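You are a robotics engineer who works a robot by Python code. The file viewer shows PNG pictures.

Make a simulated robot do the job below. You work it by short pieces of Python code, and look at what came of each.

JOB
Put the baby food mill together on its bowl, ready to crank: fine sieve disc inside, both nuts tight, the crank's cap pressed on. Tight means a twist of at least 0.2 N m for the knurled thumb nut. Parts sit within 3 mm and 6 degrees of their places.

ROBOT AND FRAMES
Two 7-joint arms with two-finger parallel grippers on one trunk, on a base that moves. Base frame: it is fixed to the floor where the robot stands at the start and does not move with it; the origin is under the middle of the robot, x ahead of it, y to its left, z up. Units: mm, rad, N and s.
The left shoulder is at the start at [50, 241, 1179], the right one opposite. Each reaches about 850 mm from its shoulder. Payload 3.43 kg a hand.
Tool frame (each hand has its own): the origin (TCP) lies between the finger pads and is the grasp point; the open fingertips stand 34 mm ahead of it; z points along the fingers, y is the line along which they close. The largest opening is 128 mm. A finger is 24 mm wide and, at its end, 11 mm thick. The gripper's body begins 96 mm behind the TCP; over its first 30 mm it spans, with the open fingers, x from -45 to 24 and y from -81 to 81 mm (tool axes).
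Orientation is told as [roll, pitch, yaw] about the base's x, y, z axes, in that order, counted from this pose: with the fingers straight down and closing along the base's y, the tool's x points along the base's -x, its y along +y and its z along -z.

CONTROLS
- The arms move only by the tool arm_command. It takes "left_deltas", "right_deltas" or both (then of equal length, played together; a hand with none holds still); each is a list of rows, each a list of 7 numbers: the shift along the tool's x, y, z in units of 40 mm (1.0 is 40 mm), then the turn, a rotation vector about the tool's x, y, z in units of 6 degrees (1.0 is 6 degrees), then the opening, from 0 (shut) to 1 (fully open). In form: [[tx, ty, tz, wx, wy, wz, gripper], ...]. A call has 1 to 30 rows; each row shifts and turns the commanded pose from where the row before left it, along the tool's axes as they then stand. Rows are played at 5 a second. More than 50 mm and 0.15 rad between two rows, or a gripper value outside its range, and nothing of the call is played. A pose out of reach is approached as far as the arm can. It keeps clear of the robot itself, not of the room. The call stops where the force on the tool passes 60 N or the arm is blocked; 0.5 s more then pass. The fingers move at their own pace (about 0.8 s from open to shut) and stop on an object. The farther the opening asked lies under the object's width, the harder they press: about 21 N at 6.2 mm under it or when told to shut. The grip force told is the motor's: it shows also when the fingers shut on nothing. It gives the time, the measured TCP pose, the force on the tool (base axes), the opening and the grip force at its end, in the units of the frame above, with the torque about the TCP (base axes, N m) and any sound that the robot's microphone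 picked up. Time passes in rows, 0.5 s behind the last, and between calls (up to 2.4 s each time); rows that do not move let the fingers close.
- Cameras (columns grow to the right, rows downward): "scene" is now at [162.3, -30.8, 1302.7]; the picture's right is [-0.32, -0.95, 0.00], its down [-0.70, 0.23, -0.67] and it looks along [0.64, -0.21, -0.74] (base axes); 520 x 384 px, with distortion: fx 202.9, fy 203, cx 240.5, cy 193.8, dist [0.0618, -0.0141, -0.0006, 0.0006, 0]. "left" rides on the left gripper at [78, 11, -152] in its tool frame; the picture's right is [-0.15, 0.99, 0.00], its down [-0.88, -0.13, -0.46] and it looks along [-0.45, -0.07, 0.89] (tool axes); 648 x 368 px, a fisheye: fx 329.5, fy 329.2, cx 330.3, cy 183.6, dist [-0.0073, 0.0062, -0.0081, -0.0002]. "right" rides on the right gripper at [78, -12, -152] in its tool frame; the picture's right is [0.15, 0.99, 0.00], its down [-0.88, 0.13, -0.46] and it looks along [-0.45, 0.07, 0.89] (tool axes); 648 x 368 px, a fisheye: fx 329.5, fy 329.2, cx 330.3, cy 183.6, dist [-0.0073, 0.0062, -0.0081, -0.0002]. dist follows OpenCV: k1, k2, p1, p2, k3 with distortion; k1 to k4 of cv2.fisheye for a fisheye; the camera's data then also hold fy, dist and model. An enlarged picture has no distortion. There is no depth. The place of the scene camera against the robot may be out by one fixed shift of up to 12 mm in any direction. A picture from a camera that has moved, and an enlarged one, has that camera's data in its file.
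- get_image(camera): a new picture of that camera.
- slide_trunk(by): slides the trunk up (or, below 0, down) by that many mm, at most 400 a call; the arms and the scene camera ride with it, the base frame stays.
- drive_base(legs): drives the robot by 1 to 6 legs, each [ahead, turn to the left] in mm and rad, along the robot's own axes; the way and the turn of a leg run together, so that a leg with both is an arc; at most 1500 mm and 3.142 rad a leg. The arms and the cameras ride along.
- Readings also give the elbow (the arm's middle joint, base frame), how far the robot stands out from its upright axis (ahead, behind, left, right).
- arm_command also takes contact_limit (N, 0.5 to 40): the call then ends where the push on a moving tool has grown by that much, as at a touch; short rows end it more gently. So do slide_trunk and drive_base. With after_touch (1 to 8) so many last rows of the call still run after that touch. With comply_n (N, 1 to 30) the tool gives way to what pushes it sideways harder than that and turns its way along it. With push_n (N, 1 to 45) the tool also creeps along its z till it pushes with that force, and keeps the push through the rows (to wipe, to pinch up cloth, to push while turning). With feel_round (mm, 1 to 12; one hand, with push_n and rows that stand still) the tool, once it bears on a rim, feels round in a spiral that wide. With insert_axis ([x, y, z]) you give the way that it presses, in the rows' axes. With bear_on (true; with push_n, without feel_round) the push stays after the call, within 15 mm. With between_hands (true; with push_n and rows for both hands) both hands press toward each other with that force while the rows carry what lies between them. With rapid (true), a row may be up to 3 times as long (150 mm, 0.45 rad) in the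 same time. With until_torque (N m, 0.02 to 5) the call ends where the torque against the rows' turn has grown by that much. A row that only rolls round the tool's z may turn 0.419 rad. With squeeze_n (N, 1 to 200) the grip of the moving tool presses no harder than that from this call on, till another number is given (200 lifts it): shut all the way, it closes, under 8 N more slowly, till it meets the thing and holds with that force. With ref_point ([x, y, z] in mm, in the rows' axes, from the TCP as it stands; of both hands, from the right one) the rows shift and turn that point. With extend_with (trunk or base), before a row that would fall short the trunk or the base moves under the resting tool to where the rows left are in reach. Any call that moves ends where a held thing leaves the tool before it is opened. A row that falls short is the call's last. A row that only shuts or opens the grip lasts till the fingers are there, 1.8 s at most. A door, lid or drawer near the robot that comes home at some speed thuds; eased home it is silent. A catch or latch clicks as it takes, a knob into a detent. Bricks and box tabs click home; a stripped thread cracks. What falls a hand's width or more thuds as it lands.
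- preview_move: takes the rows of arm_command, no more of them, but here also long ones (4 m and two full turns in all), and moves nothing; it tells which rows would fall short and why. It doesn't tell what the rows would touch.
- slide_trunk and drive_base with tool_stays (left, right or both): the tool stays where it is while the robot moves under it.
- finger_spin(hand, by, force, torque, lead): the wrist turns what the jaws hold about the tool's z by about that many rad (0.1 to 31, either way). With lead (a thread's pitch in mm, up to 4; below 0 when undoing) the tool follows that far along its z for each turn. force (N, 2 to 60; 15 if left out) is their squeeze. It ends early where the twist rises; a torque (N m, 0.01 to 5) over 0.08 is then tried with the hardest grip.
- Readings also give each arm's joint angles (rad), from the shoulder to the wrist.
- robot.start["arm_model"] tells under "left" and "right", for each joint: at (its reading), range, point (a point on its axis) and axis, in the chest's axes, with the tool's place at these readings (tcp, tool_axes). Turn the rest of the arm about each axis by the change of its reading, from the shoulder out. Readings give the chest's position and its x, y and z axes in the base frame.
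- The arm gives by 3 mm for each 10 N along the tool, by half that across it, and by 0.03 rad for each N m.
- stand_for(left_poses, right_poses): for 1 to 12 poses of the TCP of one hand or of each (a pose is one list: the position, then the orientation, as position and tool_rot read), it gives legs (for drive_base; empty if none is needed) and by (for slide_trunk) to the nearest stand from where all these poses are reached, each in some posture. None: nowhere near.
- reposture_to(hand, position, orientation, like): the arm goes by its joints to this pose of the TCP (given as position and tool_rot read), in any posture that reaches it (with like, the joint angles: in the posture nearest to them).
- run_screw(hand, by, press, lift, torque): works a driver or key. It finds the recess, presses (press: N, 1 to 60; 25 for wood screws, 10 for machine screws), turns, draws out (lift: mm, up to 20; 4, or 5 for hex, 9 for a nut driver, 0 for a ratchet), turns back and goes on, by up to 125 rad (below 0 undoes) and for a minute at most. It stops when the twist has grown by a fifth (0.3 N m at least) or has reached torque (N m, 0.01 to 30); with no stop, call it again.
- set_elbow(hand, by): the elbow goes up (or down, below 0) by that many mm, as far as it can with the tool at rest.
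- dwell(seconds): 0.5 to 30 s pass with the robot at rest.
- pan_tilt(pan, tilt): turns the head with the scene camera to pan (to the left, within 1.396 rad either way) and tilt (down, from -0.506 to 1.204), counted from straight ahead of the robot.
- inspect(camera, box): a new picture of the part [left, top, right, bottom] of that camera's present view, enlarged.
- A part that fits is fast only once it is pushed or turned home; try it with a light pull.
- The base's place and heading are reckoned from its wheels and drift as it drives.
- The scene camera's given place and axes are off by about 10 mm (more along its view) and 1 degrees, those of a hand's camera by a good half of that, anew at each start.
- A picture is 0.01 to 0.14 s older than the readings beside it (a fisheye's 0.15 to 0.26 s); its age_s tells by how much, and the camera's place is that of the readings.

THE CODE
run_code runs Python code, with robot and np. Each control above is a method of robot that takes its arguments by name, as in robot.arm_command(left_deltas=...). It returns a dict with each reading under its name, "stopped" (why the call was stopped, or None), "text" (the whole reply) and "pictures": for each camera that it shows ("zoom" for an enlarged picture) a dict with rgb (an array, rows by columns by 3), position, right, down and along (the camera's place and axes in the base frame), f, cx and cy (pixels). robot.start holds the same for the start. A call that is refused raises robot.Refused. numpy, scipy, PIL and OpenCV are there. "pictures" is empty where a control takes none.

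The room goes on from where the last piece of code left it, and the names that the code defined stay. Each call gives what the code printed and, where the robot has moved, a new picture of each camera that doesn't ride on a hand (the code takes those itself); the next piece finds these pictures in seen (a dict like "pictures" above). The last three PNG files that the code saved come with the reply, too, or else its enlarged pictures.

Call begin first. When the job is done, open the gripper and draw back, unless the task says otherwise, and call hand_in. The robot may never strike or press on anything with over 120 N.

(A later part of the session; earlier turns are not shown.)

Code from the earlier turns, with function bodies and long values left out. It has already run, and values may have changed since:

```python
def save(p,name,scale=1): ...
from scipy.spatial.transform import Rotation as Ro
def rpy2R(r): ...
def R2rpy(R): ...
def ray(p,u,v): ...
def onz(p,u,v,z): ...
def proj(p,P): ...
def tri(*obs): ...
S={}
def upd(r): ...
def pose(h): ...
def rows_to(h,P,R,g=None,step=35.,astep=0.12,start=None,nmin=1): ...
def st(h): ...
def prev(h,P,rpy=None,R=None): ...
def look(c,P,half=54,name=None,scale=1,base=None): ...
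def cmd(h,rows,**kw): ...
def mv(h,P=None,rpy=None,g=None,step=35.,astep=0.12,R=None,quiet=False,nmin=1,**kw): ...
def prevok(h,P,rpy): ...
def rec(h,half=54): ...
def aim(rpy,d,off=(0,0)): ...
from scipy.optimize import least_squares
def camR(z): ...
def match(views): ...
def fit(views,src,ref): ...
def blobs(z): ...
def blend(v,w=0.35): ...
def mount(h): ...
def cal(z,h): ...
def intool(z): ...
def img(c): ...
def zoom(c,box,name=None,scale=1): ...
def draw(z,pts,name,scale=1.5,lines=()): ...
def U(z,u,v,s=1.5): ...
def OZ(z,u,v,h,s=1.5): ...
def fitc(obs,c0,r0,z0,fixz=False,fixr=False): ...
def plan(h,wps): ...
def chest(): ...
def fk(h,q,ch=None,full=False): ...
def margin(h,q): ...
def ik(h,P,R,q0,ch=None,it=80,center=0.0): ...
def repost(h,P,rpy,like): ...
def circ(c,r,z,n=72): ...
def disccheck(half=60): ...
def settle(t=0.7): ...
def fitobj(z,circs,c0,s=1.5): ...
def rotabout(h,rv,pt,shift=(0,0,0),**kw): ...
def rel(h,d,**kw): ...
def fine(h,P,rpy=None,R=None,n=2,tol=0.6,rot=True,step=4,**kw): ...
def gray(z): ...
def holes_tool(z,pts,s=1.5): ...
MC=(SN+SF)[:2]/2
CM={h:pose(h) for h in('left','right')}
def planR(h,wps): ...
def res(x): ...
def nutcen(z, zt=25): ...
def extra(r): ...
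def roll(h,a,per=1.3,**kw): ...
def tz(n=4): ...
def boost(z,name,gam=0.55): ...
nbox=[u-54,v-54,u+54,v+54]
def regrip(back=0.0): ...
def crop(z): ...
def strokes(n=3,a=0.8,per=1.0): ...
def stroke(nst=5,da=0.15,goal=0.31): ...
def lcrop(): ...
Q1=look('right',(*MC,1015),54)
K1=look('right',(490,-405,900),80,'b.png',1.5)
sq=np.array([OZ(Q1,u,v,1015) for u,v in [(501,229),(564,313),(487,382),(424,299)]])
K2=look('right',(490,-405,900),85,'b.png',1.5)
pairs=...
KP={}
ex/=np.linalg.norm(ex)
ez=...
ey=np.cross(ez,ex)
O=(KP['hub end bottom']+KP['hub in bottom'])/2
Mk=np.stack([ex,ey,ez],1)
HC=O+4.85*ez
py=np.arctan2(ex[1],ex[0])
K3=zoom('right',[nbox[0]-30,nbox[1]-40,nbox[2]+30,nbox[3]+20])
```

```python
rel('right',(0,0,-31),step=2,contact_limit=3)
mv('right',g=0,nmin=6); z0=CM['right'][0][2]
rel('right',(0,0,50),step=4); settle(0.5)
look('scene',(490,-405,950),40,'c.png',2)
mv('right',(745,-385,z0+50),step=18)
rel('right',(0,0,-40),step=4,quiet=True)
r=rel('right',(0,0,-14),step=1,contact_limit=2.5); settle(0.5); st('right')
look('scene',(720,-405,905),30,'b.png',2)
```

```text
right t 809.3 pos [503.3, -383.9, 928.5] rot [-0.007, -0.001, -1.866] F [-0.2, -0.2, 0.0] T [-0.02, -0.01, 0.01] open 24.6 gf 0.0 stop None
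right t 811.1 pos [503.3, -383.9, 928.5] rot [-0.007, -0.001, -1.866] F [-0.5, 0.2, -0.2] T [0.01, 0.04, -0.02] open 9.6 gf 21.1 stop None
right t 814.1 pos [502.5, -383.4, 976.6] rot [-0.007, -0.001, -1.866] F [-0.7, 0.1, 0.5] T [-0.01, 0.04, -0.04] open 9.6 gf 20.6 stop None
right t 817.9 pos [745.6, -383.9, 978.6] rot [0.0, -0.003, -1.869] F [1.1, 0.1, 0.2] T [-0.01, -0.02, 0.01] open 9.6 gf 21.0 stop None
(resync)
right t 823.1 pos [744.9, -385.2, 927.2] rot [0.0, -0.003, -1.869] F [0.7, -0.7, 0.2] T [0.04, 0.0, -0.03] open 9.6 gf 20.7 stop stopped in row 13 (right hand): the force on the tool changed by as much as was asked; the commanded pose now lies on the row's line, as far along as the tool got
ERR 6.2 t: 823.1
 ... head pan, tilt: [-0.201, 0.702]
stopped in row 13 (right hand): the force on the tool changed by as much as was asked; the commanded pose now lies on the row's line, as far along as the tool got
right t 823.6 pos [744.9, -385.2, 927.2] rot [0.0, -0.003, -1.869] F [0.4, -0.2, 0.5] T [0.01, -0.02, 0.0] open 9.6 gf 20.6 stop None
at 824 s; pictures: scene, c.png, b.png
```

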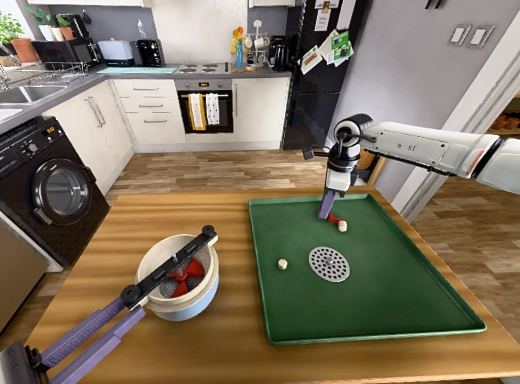

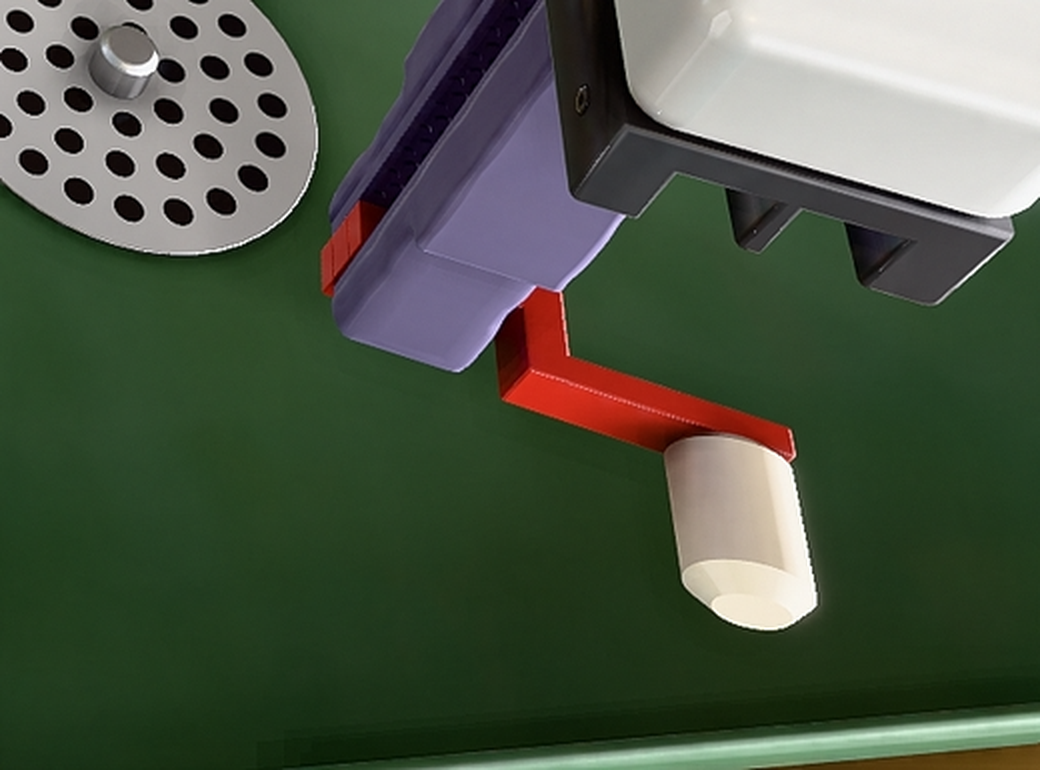

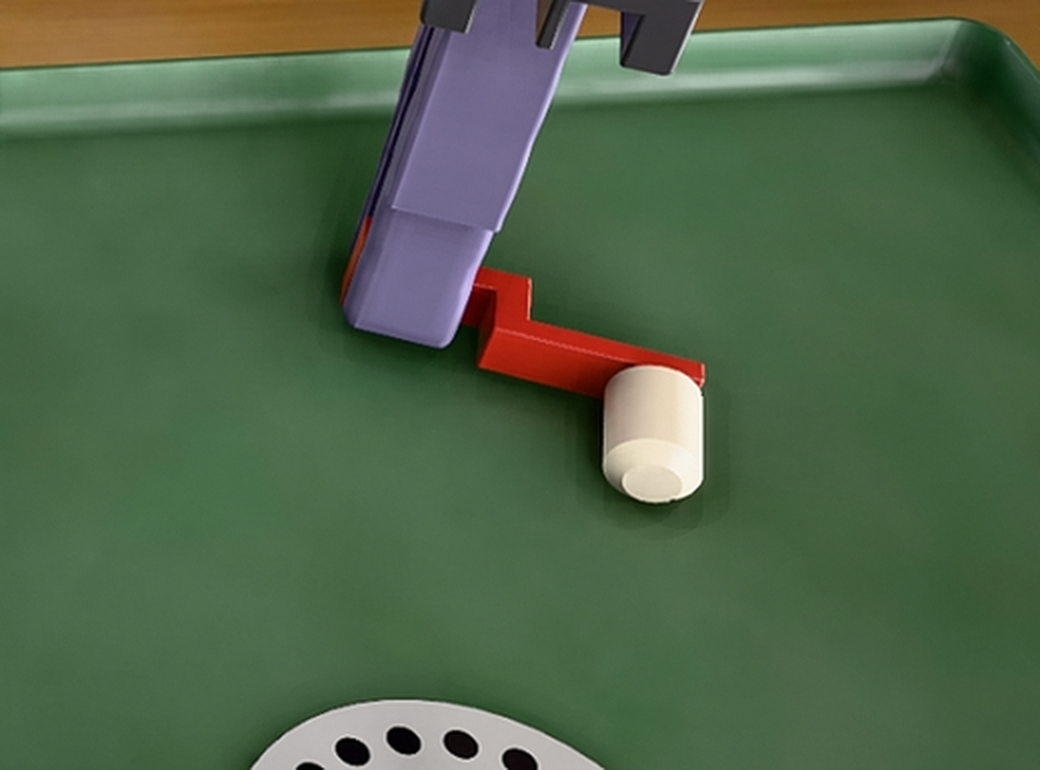

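```python
mv('right',g=0.19,nmin=4,quiet=True)
rel('right',(0,0,50),step=4,quiet=True)
al=np.radians(38)
xt=np.array([0,-np.sin(al),np.cos(al)]); zt3=np.array([0,-np.cos(al),-np.sin(al)]); yt=np.cross(zt3,xt)
Rct=np.stack([xt,yt,zt3],1); tipc=np.array([56.5,0,33.5])+zt3*1.5; Pct=tipc-34*zt3
print([ (tipc+s_*12*xt) for s_ in(-1,1)])
O2=O+np.array([745-502.6,-385+382.9,0])
Ppick=O2+Mk@Pct; Rpick=Mk@Rct
def crankframe(th): return np.array([[np.cos(th),-np.sin(th),0],[np.sin(th),np.cos(th),0],[0,0,1]])
Mp=crankframe(np.radians(191)); Op=np.array([494.3,-24.7,1006])
Pplace=Op+Mp@Pct; Rplace=Mp@Rct
print(Ppick,R2rpy(Rpick),Pplace,R2rpy(Rplace))
print(planR('right',[((700,-420,1020),rpy2R([0,0,-0.3])),(Ppick+[0,0,60],Rpick),(Ppick,Rpick),(Ppick+[0,0,150],Rpick),(Pplace+[30,-100,70],Rplace),(Pplace+[0,0,50],Rplace),(Pplace,Rplace)]))
for P_,R_ in((Ppick,Rpick),(Pplace,Rplace)):
    q,e,el=ik('right',P_,R_,[1.9,0.8,-1.8,1.7,-1.2,1.5,-1],center=0.2); print(q,e,margin('right',q).min(),el)
```

```text
[array([56.5  ,  6.206, 23.12 ]), array([56.5  , -8.57 , 42.033])]
[ 682.133 -425.039  925.61 ] [ 0.    -0.663 -0.293] [ 443.725  -60.621 1059.509] [-0.     0.908 -1.379]
every row is in reach
[ 1.616  1.174 -2.033  2.123 -2.485  1.276 -1.351] 0.001437335959075168 0.3775103721775266 [ 439.692 -642.7   1222.774]
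[ 1.753  0.747 -1.844  2.248 -1.549  0.465 -0.011] 0.0013306403626592083 0.2655951326894632 [ 514.084 -535.96  1263.833]
at 828 s; pictures: scene
```

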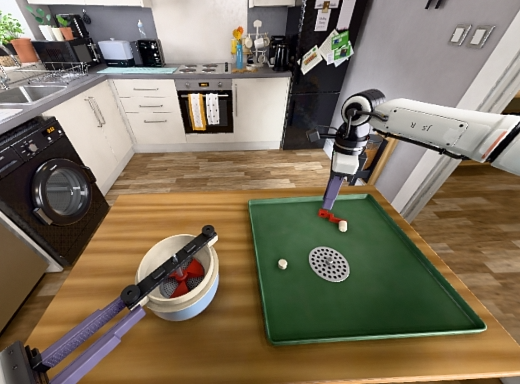

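```python
mv('right',(735,-420,1000),[0,0,-0.293],g=0.7,step=12); settle()
K4=look('right',O2+30*ex+20*ez,60,'a.png',1.5)
mv('right',Ppick+[0,0,60],R=Rpick,step=10,astep=0.07); settle(); st('right')
K5=look('right',O2+30*ex+20*ez,60,'b.png',1.5)
```

```text
right t 831.1 pos [734.7, -420.5, 998.7] rot [0.001, 0.001, -0.284] F [0.2, 0.1, -0.6] T [0.0, -0.01, -0.03] open 89.8 gf 0.0 stop None
right t 834.1 pos [680.7, -424.3, 982.5] rot [0.009, -0.666, -0.293] F [-0.2, -0.5, -0.3] T [0.0, 0.01, -0.02] open 89.8 gf 0.1 stop None
right t 834.8 pos [680.9, -424.2, 982.3] rot [0.008, -0.662, -0.294] F [-0.4, 0.3, -0.5] T [0.03, -0.01, 0.02] open 89.8 gf 0.1 stop None
at 835 s; pictures: scene, a.png, b.png
```

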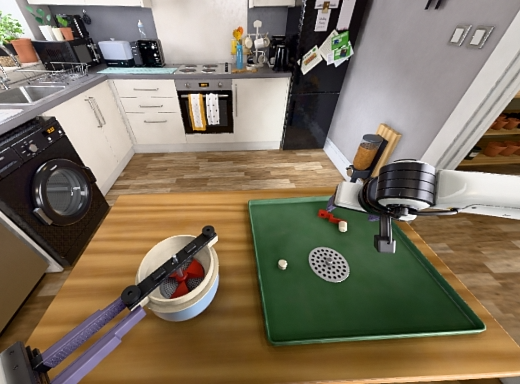

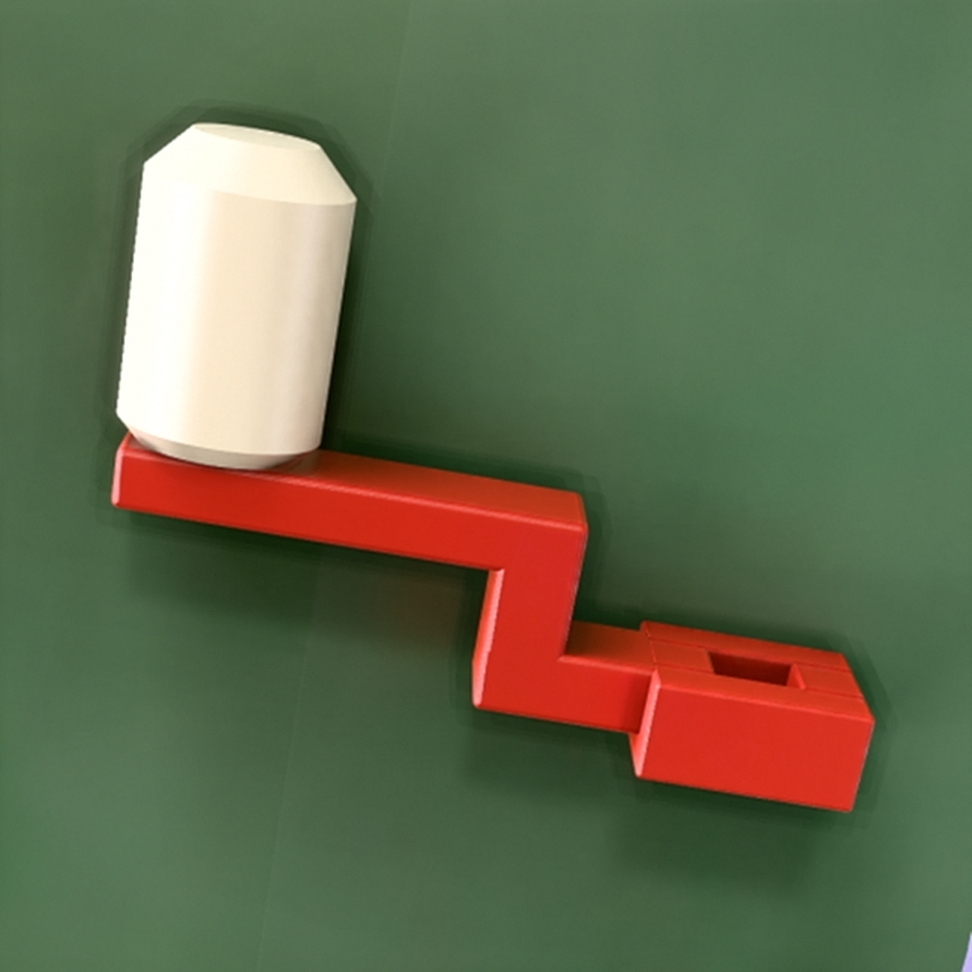

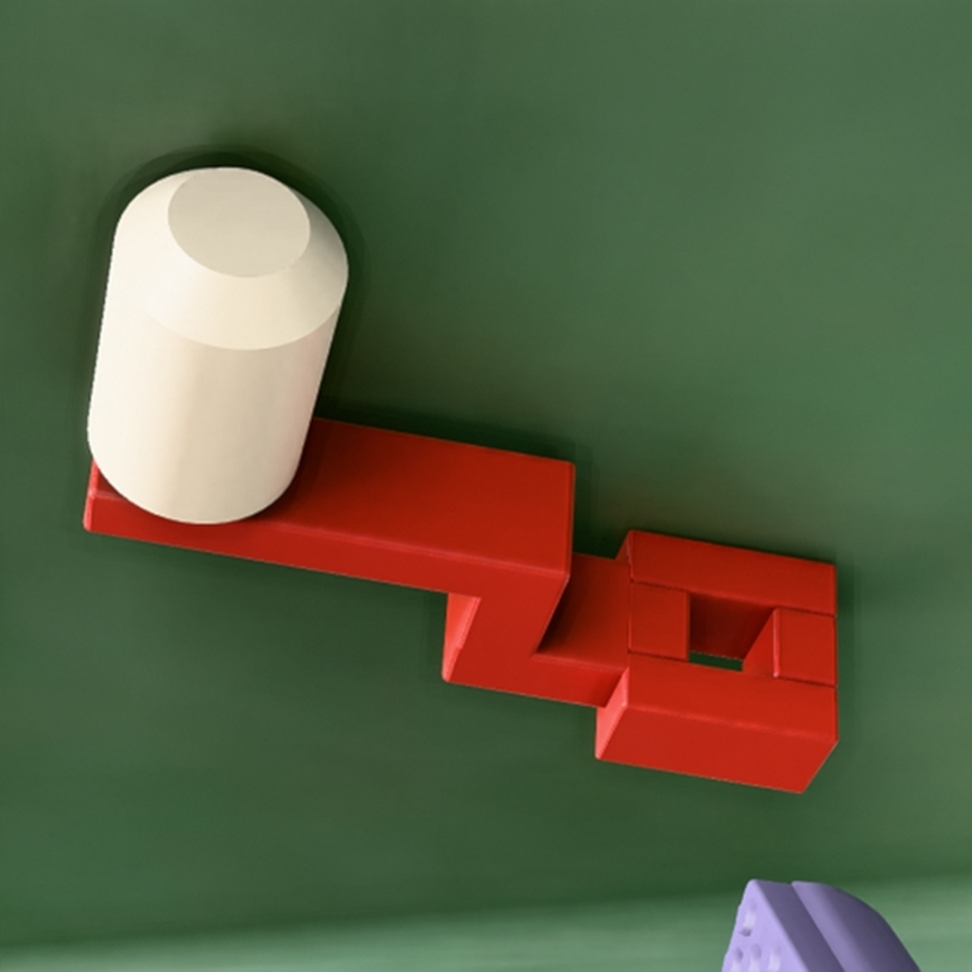

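```python
# model parameters: hub half a, hub height hh, hole half b, arm half w, step x1,x2, arm top zt, arm under zu, tip xe, knob xk, knob top zk
def cmodel(m):
    a,hh,b,w,x1,x2,za,zu,xe,xk,zk=m
    return dict(h_e_b=(-a,a,0),h_e_t=(-a,a,hh),h_i_b=(a,a,0),h_i_t=(a,a,hh),l_e_t=(-a,-a,hh),l_i_t=(a,-a,hh),
      o_e_h=(-b,b,hh),o_i_h=(b,b,hh),o_e_l=(-b,-b,hh),o_i_l=(b,-b,hh),st_h=(x1,w,za),st_l=(x1,-w,za),st_in=(x1,w,hh),un=(x2,w,zu),tip_u=(xe,w,zu),tip_t=(xe,w,za),kn=(xk,0,zk))
obs=[(K4,dict(h_e_b=(851,811),h_e_t=(874,720),h_i_b=(639,777),h_i_t=(659,687),l_e_t=(842,654),l_i_t=(643,622),o_e_h=(803,689),o_i_h=(714,675),o_e_l=(793,665),o_i_l=(708,652),st_h=(586,528),st_l=(581,494),st_in=(562,656),un=(501,570),tip_u=(114,505),tip_t=(121,453),kn=(257,137))),
(K5,dict(h_e_b=(802,793),h_e_t=(837,740),h_i_b=(597,757),h_i_t=(625,704),l_e_t=(835,565),l_i_t=(631,530),o_e_h=(774,677),o_i_h=(689,662),o_e_l=(775,607),o_i_l=(689,592),st_h=(570,576),st_l=(574,463),st_in=(535,654),un=(478,597),tip_u=(85,529),tip_t=(91,491),kn=(239,222)))]
def resid(z,pts,P,R,m):
    md=cmodel(m); X=np.array([md[k] for k in pts])@R.T+P
    return (proj(z,X)-np.array([U(z,*uv)[1:] for uv in pts.values()])).ravel()
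m0=[11,10,4.5,7,20,27.5,22,17,65,56.5,51.5]
def res(x): 
    R=Mk@Ro.from_rotvec(x[3:6]).as_matrix()
    return np.concatenate([resid(z,p,O2+x[:3]+(x[17:20] if i else 0),R,x[6:17]) for i,(z,p) in enumerate(obs)]+[x[17:20]*2])
s_=least_squares(res,np.r_[np.zeros(6),m0,np.zeros(3)]); print(s_.x,np.abs(s_.fun).max(),np.sqrt(np.mean(s_.fun**2)))
CMOD=s_.x[6:17]; O2=O2+s_.x[:3]+s_.x[17:20]; Mk2=Mk@Ro.from_rotvec(s_.x[3:6]).as_matrix(); print(O2,Mk2)
```

```text
[ 1.238  0.22  -1.068 -0.    -0.001 -0.025 10.83   9.637  4.438  6.719 20.299 27.802 22.723 17.341 65.983 57.175 52.177 -0.22   0.387  0.358] 1.5343422968448976 0.6141265669081296
[ 750.71  -385.815  899.29 ] [[-0.29  -0.007 -0.957]
 [-0.957 -0.024  0.29 ]
 [-0.025  1.     0.   ]]
at 835 s; pictures: none, as the robot has not moved
```

```python
kn=O2+Mk2@np.array([57.2,0,34.2]); tipw=kn+Rpick[:,2]*1.0; Ppick=tipw-34*Rpick[:,2]; print(kn,Ppick)
off=CM['right'][0]-K5['tool'][0]; print(off)
mv('right',Ppick-Rpick[:,2]*22+off,R=Ro.from_matrix(Rpick@K5['tool'][1].T@CM['right'][1]).as_matrix(),g=0.25,step=4); settle(); st('right')
K6=look('right',O2+35*ex+25*ez,65); Pt,Rt=K6['tool']
md=cmodel(CMOD); draw(K6,np.array(list(md.values()))@Mk2.T+O2,'a.png')
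print(Rt.T@(tipw-Pt))
```

```text
[ 701.398 -430.624  897.896] [ 681.949 -424.75   923.9  ]
[ 0.748 -0.63   3.223]
right t 837.4 pos [668.9, -421.6, 944.3] rot [-0.002, -0.666, -0.286] F [0.0, -0.8, -0.2] T [0.0, 0.0, 0.01] open 31.7 gf 0.1 stop None
right t 838.1 pos [668.9, -421.5, 944.3] rot [-0.004, -0.668, -0.289] F [0.0, -0.5, -0.1] T [0.0, -0.02, -0.01] open 31.7 gf 0.0 stop None
[ 1.624  0.471 58.072]
at 838 s; pictures: scene, a.png
```

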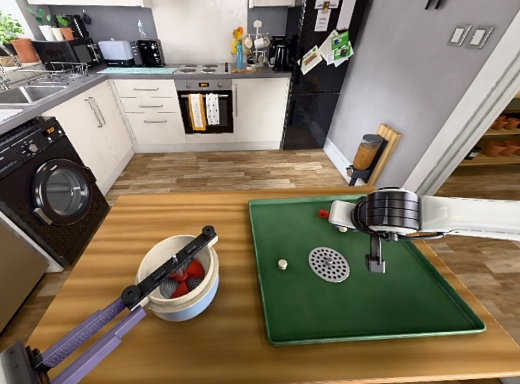

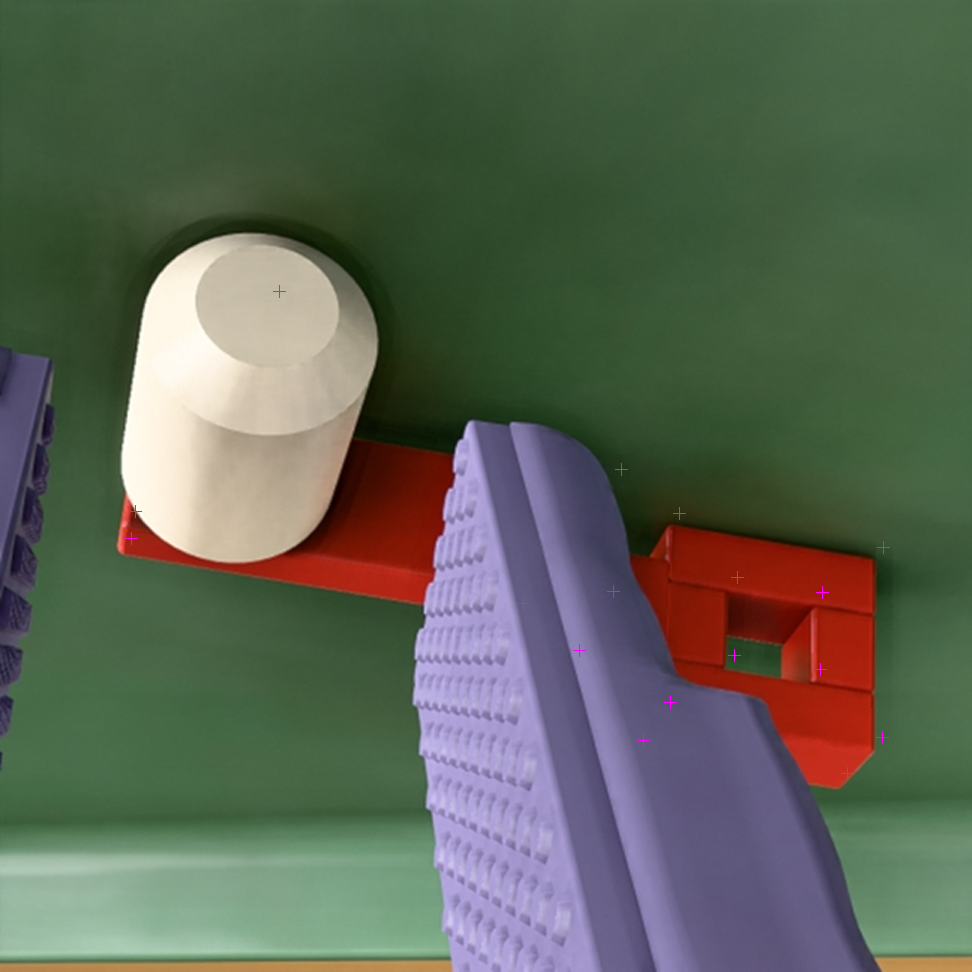

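```python
def pnp(z,pts,P0,R0,sp=3.,sr=0.05):
    def res(x): return np.r_[resid(z,pts,P0+x[:3],R0@Ro.from_rotvec(x[3:]).as_matrix(),CMOD),x[:3]/sp*0.6,x[3:]/sr*0.6]
    s_=least_squares(res,np.zeros(6),x_scale=[1,1,1,.01,.01,.01]); print('pnp',s_.x,np.abs(s_.fun).max().round(2))
    return P0+s_.x[:3],R0@Ro.from_rotvec(s_.x[3:]).as_matrix()
O3,Mk3=pnp(K6,dict(kn=(267,305),tip_u=(120,551),h_e_b=(837,788),h_e_t=(874,750),l_e_t=(874,560),l_i_t=(670,526),o_e_h=(814,682),o_i_h=(725,667),o_e_l=(814,608),o_i_l=(727,593)),O2,Mk2,sr=0.005)
e=Rt.T@(O3+Mk3@np.array([57.2,0,34.2])-Pt)-[0,0,33]; print(e)
r=rel('right',Rt@e,step=1.5,contact_limit=2.5); settle(0.5); st('right')
K7=look('right',O2+35*ex+25*ez,75,'a.png',1.5)
```

```text
pnp [-0.033 -0.873  1.615  0.003 -0.    -0.001] 1.87
[ 0.575 -0.358 23.053]
right t 841.6 pos [683.9, -426.0, 928.0] rot [-0.007, -0.661, -0.289] F [0.1, 0.5, 1.6] T [0.03, -0.05, 0.03] open 31.7 gf 0.0 stop None
right t 842.1 pos [683.9, -426.0, 928.0] rot [-0.005, -0.661, -0.291] F [-0.5, -0.9, 1.0] T [0.03, -0.06, -0.06] open 31.9 gf 0.0 stop None
at 842 s; pictures: scene, a.png
```

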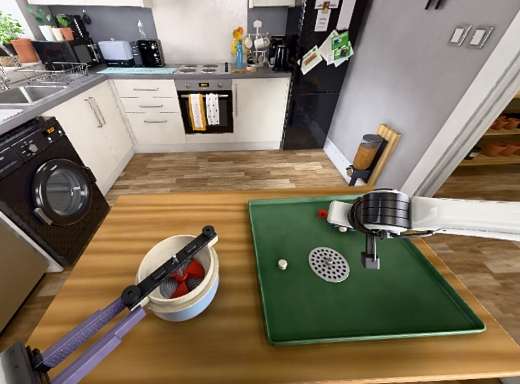

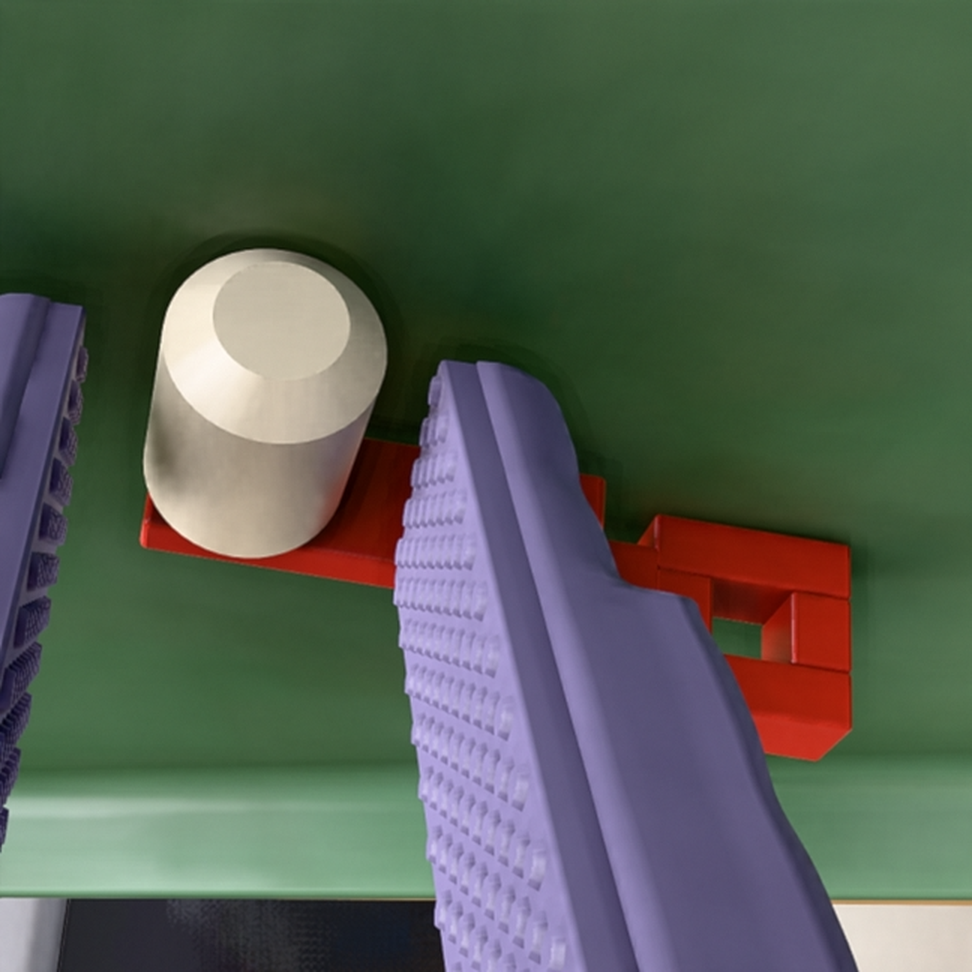

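```python
rel('right',(0,0,0.6),nmin=2,quiet=True)
mv('right',g=0.18,nmin=3,quiet=True)
mv('right',g=0,nmin=6); settle(0.5)
rel('right',(0,0,40),step=3); settle(); st('right')
p=img('right'); u,v=proj(intool(p),(0,25,42))[0]; kbox=[u-75,v-75,u+75,v+75]
K8=zoom('right',kbox,'a.png',1.5)
```

```text
right t 845.5 pos [682.6, -426.1, 925.9] rot [-0.005, -0.661, -0.291] F [0.1, 0.3, 0.0] T [-0.01, 0.0, -0.01] open 18.8 gf 20.9 stop None
right t 849.3 pos [681.9, -425.4, 966.6] rot [-0.005, -0.661, -0.291] F [-0.1, -0.8, 0.5] T [0.04, 0.02, 0.0] open 18.8 gf 21.2 stop None
right t 850.0 pos [681.9, -425.4, 966.6] rot [-0.005, -0.661, -0.291] F [-0.1, 0.3, -0.5] T [0.0, 0.02, 0.04] open 18.8 gf 21.1 stop None
at 850 s; pictures: scene, a.png
```

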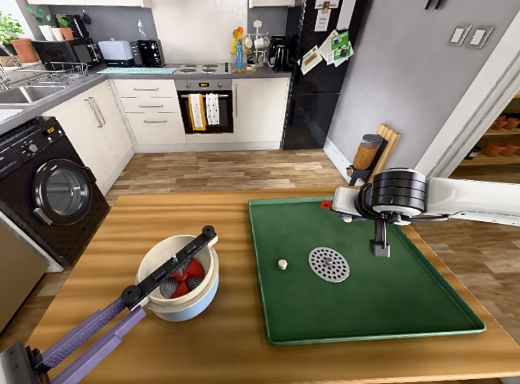

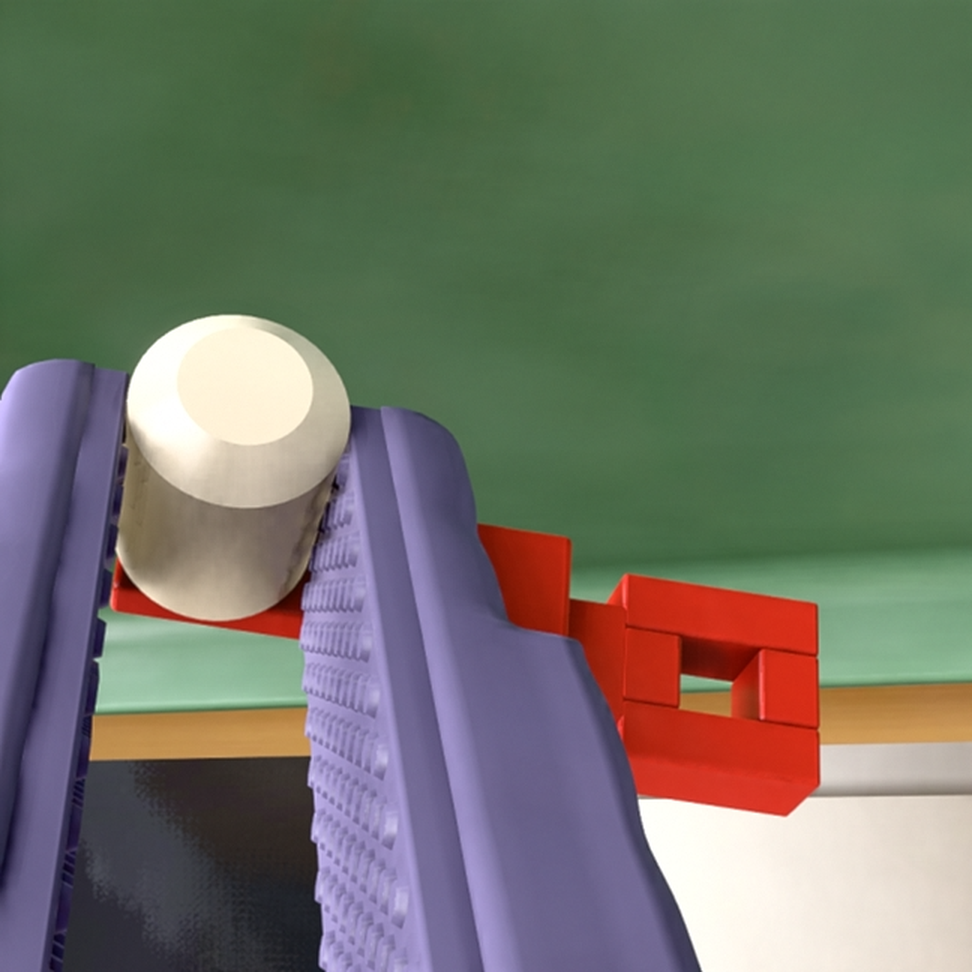

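```python
Rtc0=Rct.T; Ptc0=-Rct.T@(np.array([57.2,0,34.2])-33*zt3)
ptsK=dict(kn=(246,386),tip_u=(112,608),h_e_b=(786,816),h_e_t=(819,783),l_e_t=(817,603),l_i_t=(627,574),o_e_h=(761,719),o_i_h=(678,707),o_e_l=(761,648),o_i_l=(681,635),st_l=(571,539),h_i_t=(623,756))
Ptc,Rtc=pnp(intool(K8),ptsK,Ptc0,Rtc0); print(Ptc,Rtc)
def toolfor(Oc,Mc): R=Mc@Rtc.T; return np.array(Oc)-R@Ptc,R
Ph,Rh=toolfor((494.3,-24.7,1075),Mp)
wp=[(np.array([670,-420,1090]),Rpick),(Ph+[60,-160,20],Rh),(Ph,Rh)]
print(planR('right',wp))
mv('right',wp[0][0],R=wp[0][1],step=15)
mv('right',wp[1][0],R=wp[1][1],step=15,astep=0.07)
mv('right',wp[2][0],R=wp[2][1],step=12)
rel('right',(0,0,-35),step=3); settle(); st('right'); print(S['right_joint angles'])
K9=zoom('right',kbox,'a.png',1.5)
p=img('left'); u,v=proj(p,(*MC,1030))[0]; lbox2=[u-40,v-60,u+80,v+60]
L7=zoom('left',lbox2,'b.png',1.5)
look('scene',(*MC,1030),45,'c.png',2)
```

```text
pnp [ 0.915  0.327 -0.3    0.001  0.01  -0.023] 2.04
[-26.035  57.527  53.755] [[ 0.006 -0.615  0.789]
 [-1.    -0.023 -0.01 ]
 [ 0.024 -0.788 -0.615]]
every row is in reach
right t 852.2 pos [669.1, -420.5, 1091.6] rot [-0.005, -0.661, -0.291] F [0.5, 0.4, -0.4] T [-0.02, 0.02, 0.02] open 18.8 gf 20.5 stop None
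right t 858.0 pos [503.6, -222.3, 1150.0] rot [-0.014, 0.909, -1.359] F [-0.5, -0.4, 0.1] T [-0.01, -0.01, 0.02] open 18.8 gf 21.3 stop None
right t 861.4 pos [443.2, -61.9, 1132.0] rot [-0.012, 0.908, -1.358] F [0.8, -0.3, -0.3] T [0.0, -0.04, 0.02] open 18.8 gf 20.8 stop None
right t 864.1 pos [442.4, -63.7, 1097.4] rot [-0.011, 0.91, -1.358] F [0.4, -0.1, -0.4] T [0.02, 0.0, -0.04] open 18.8 gf 21.5 stop None
right t 864.8 pos [442.3, -63.8, 1097.2] rot [-0.013, 0.91, -1.36] F [-0.4, -0.3, -0.2] T [-0.01, 0.01, -0.01] open 18.8 gf 21.4 stop None
[1.552, 0.778, -1.442, 2.236, -1.442, 0.763, -0.077]
at 865 s; pictures: scene, a.png, b.png, c.png
```

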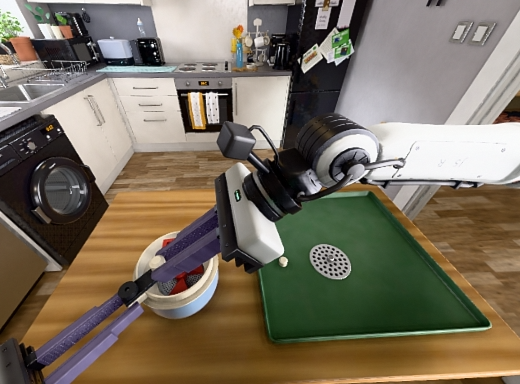

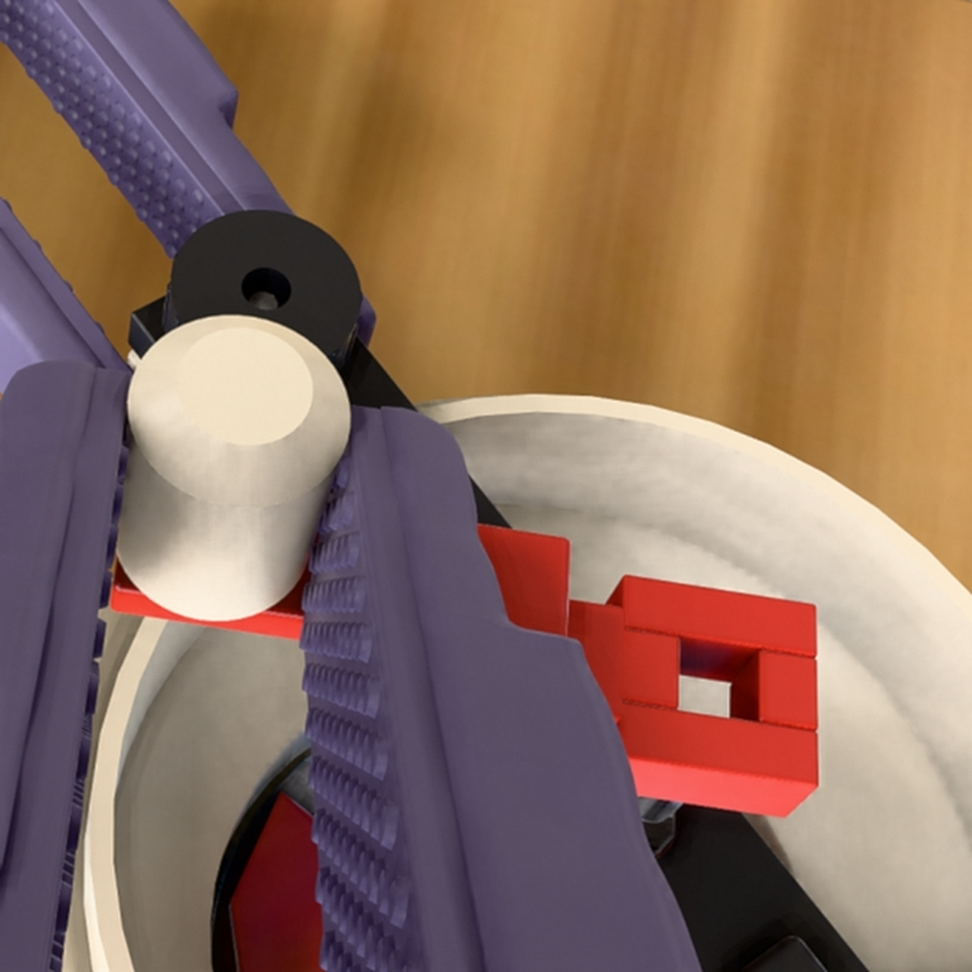

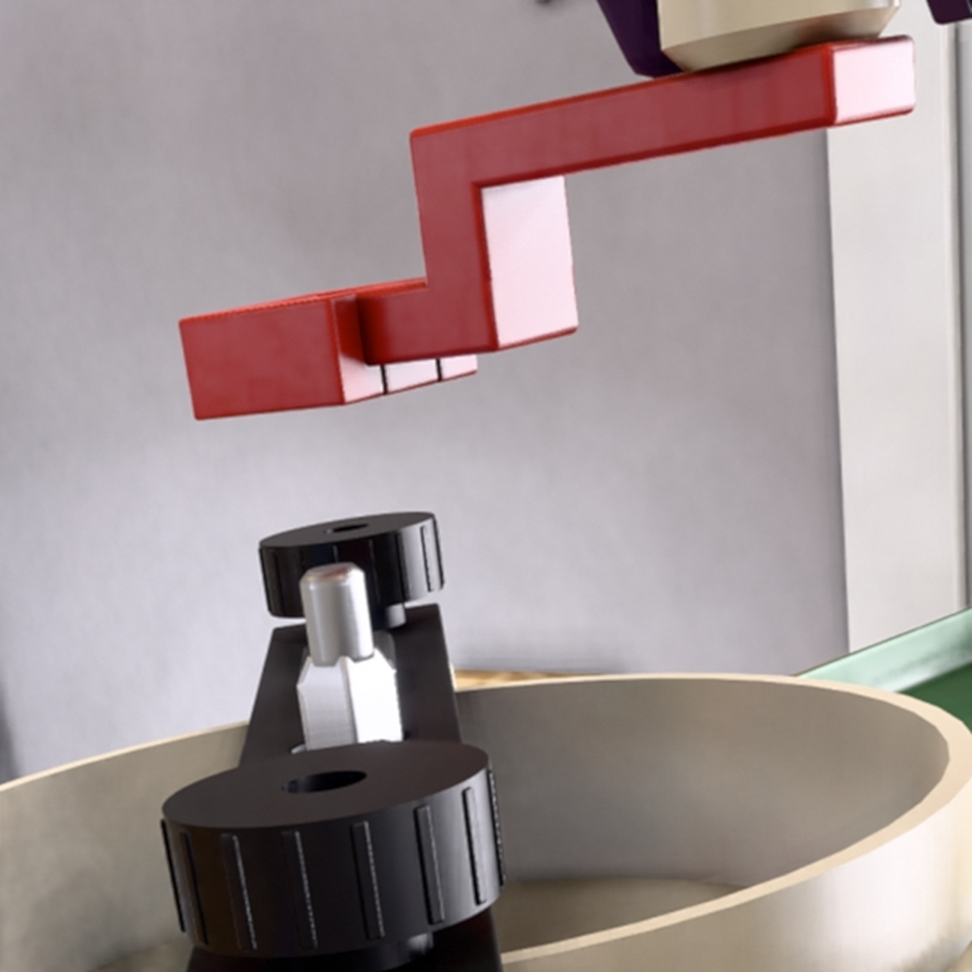

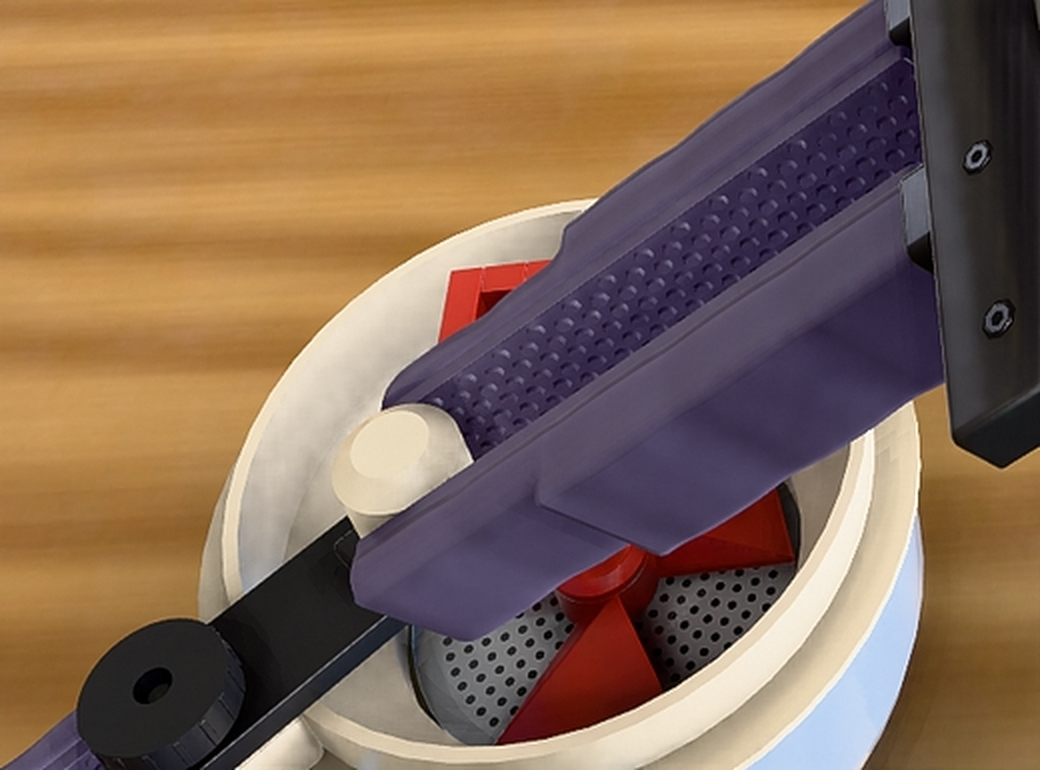

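```python
rel('right',Mp[:,0]*24+np.array([0,0,-10]),step=3); settle(); st('right')
kbox2=[kbox[0]+45,kbox[1]+15,kbox[2]+45,kbox[3]+15]
K9=zoom('right',kbox2,'a.png',1.5); L7=zoom('left',lbox2,'b.png',1.5)
```

```text
right t 866.9 pos [419.5, -67.9, 1086.8] rot [-0.011, 0.91, -1.357] F [-0.2, 0.3, -0.5] T [0.03, 0.03, 0.0] open 18.8 gf 20.6 stop None
right t 867.6 pos [419.8, -67.7, 1086.9] rot [-0.012, 0.91, -1.359] F [0.2, -0.2, -0.3] T [-0.03, 0.02, -0.04] open 18.8 gf 20.4 stop None
at 868 s; pictures: scene, a.png, b.png
```

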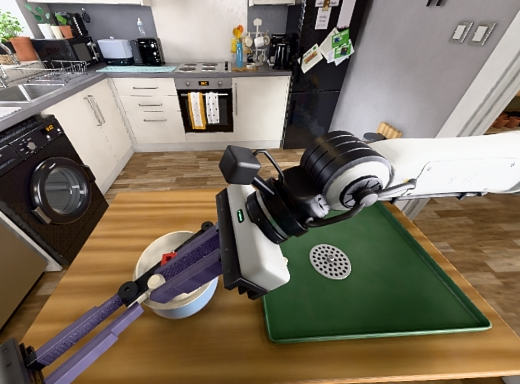

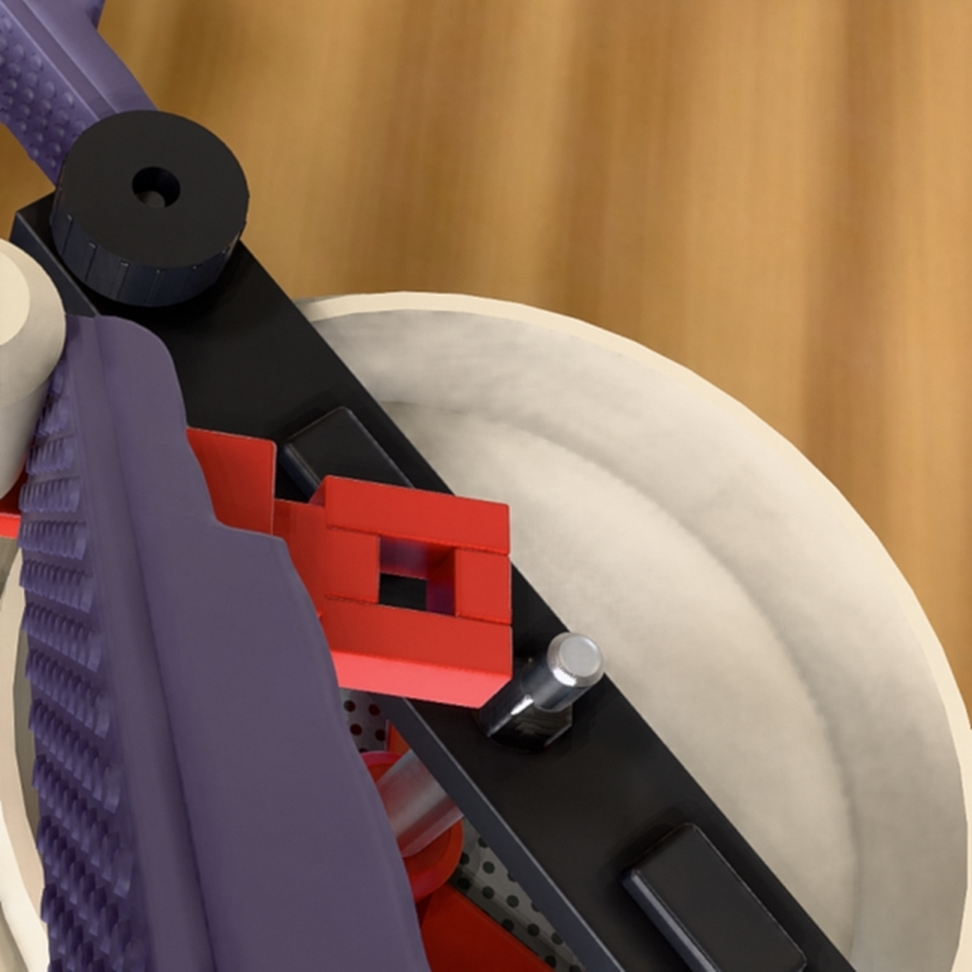

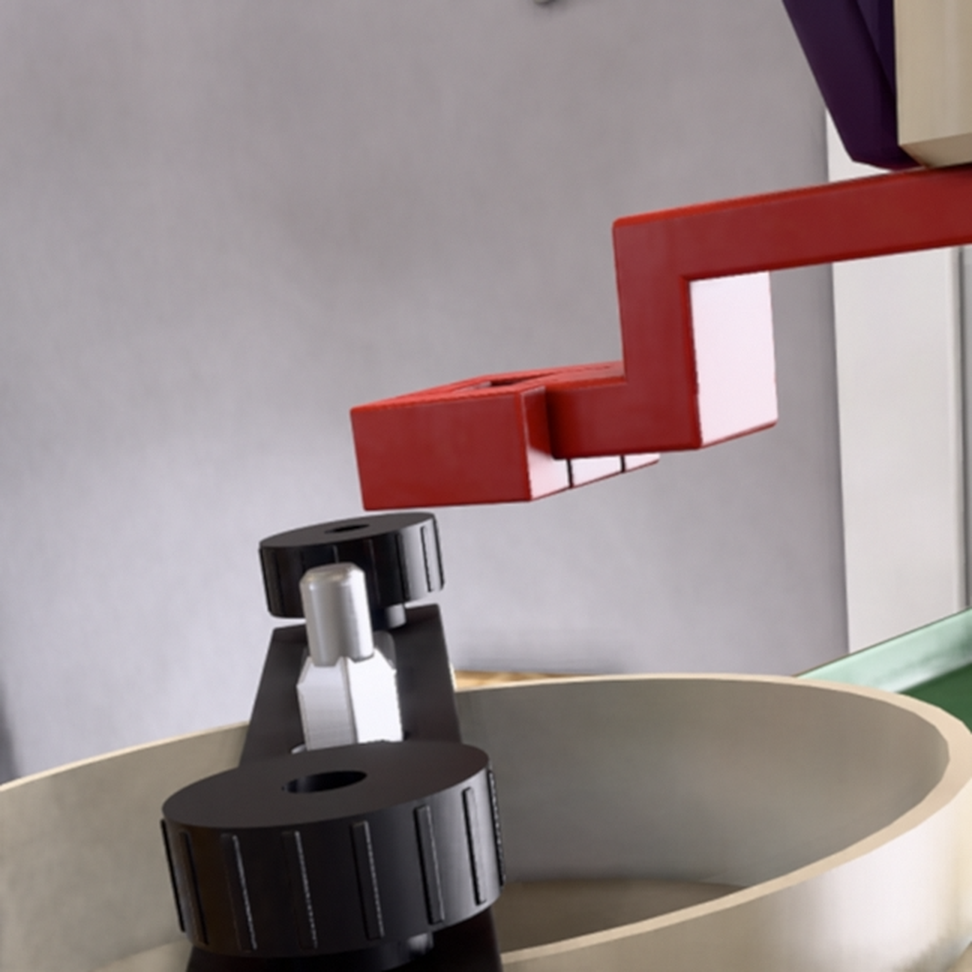

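```python
pin=tri(U(K9,578,655),U(L7,331,568)); le=tri(U(K9,508,503),U(L7,351,409)); li=tri(U(K9,327,476),U(L7,522,390)); hc=tri(U(K9,417,576),U(L7,504,381)); stl=tri(U(K9,276,441),U(L7,614,223))
print(pin,le,li,hc,stl,sep='\n')
Pt,Rt=K9['tool']; Oc=Pt+Rt@Ptc; Mc=Rt@Rtc; md=cmodel(CMOD)
print([Oc+Mc@np.array(md[k]) for k in('l_e_t','l_i_t','st_l')],Oc+Mc@[0,0,CMOD[1]]); print(Mc,np.degrees(np.arctan2(Mc[1,0],Mc[0,0]))%360)
# bridge direction in this picture
a,b=OZ(K9,300,305,1005),OZ(K9,845,962,1005); print(np.degrees(np.arctan2(*(a-b)[1::-1])))
a,b=OZ(Q1,379,2,1005),OZ(Q1,275,965,1005); print(np.degrees(np.arctan2(*(a-b)[1::-1])))
draw(L7,np.array(list(md.values()))@Mc.T+Oc,'b.png')
```

```text
(array([ 494.411,  -24.121, 1026.821]), [0.1, 0.1])
(array([ 477.471,  -17.515, 1043.779]), [0.3, 0.3])
(array([ 456.393,  -22.174, 1043.985]), [0.4, 0.4])
(array([ 469.093,  -30.648, 1043.994]), [0.3, 0.3])
(array([ 447.989,  -27.778, 1056.715]), [0.5, 0.5])
[array([ 478.325,  -16.504, 1042.601]), array([ 457.09 ,  -20.77 , 1042.547]), array([ 448.586,  -26.679, 1055.608])] [ 469.84   -29.255 1042.568]
[[-0.98   0.197 -0.002]
 [-0.197 -0.98  -0.001]
 [-0.002 -0.001  1.   ]] 191.35779536036222
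142.35241079337064
143.06748014213485
at 868 s; pictures: b.png
```

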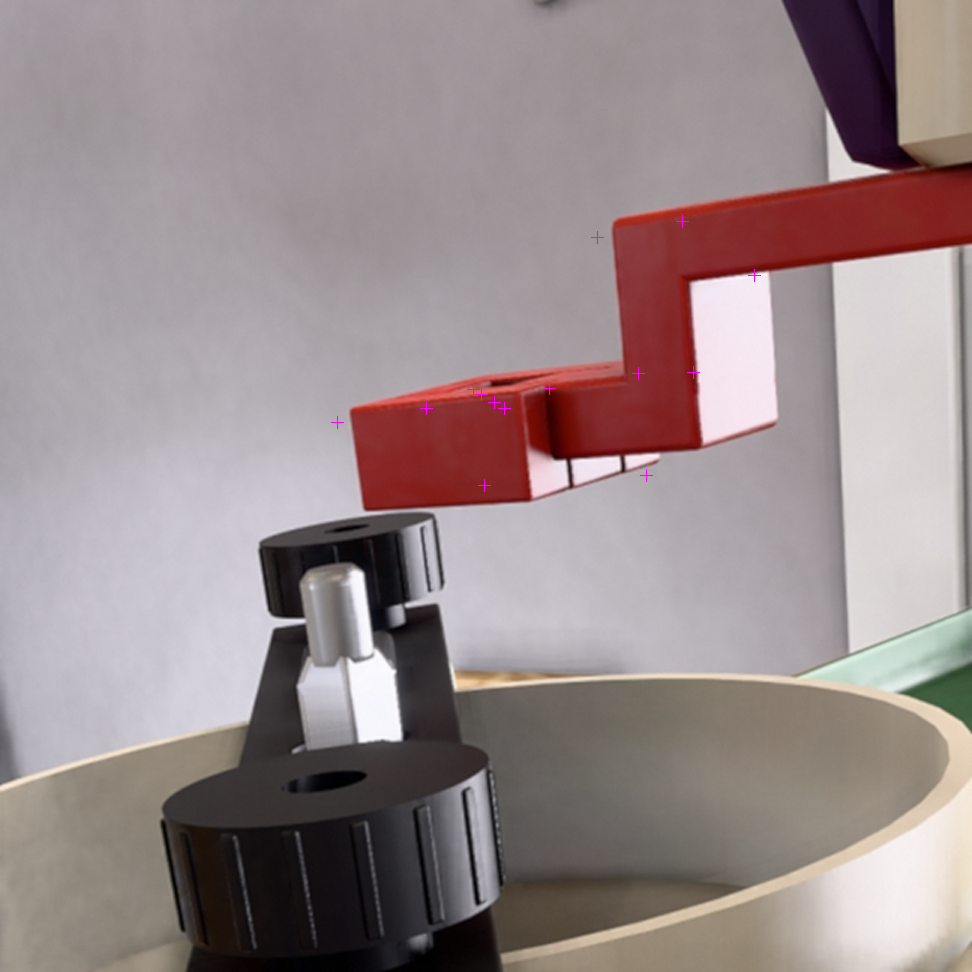

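```python
d=pin[0]-hc[0]; 
rotabout('right',[0,0,np.radians(-0.8)],hc[0],shift=(d[0],d[1],-4.5),step=2.5); settle(); st('right')
K10=zoom('right',kbox2,'a.png',1.5); L8=zoom('left',lbox2,'b.png',1.5)
```

```text
right t 870.0 pos [440.5, -61.7, 1082.2] rot [-0.013, 0.907, -1.378] F [1.2, 0.0, 0.8] T [0.03, 0.01, 0.0] open 18.8 gf 20.8 stop None
right t 870.7 pos [440.4, -61.6, 1082.2] rot [-0.013, 0.907, -1.378] F [-0.5, 0.3, -0.4] T [0.0, -0.01, -0.01] open 18.8 gf 21.1 stop None
at 871 s; pictures: scene, a.png, b.png
```

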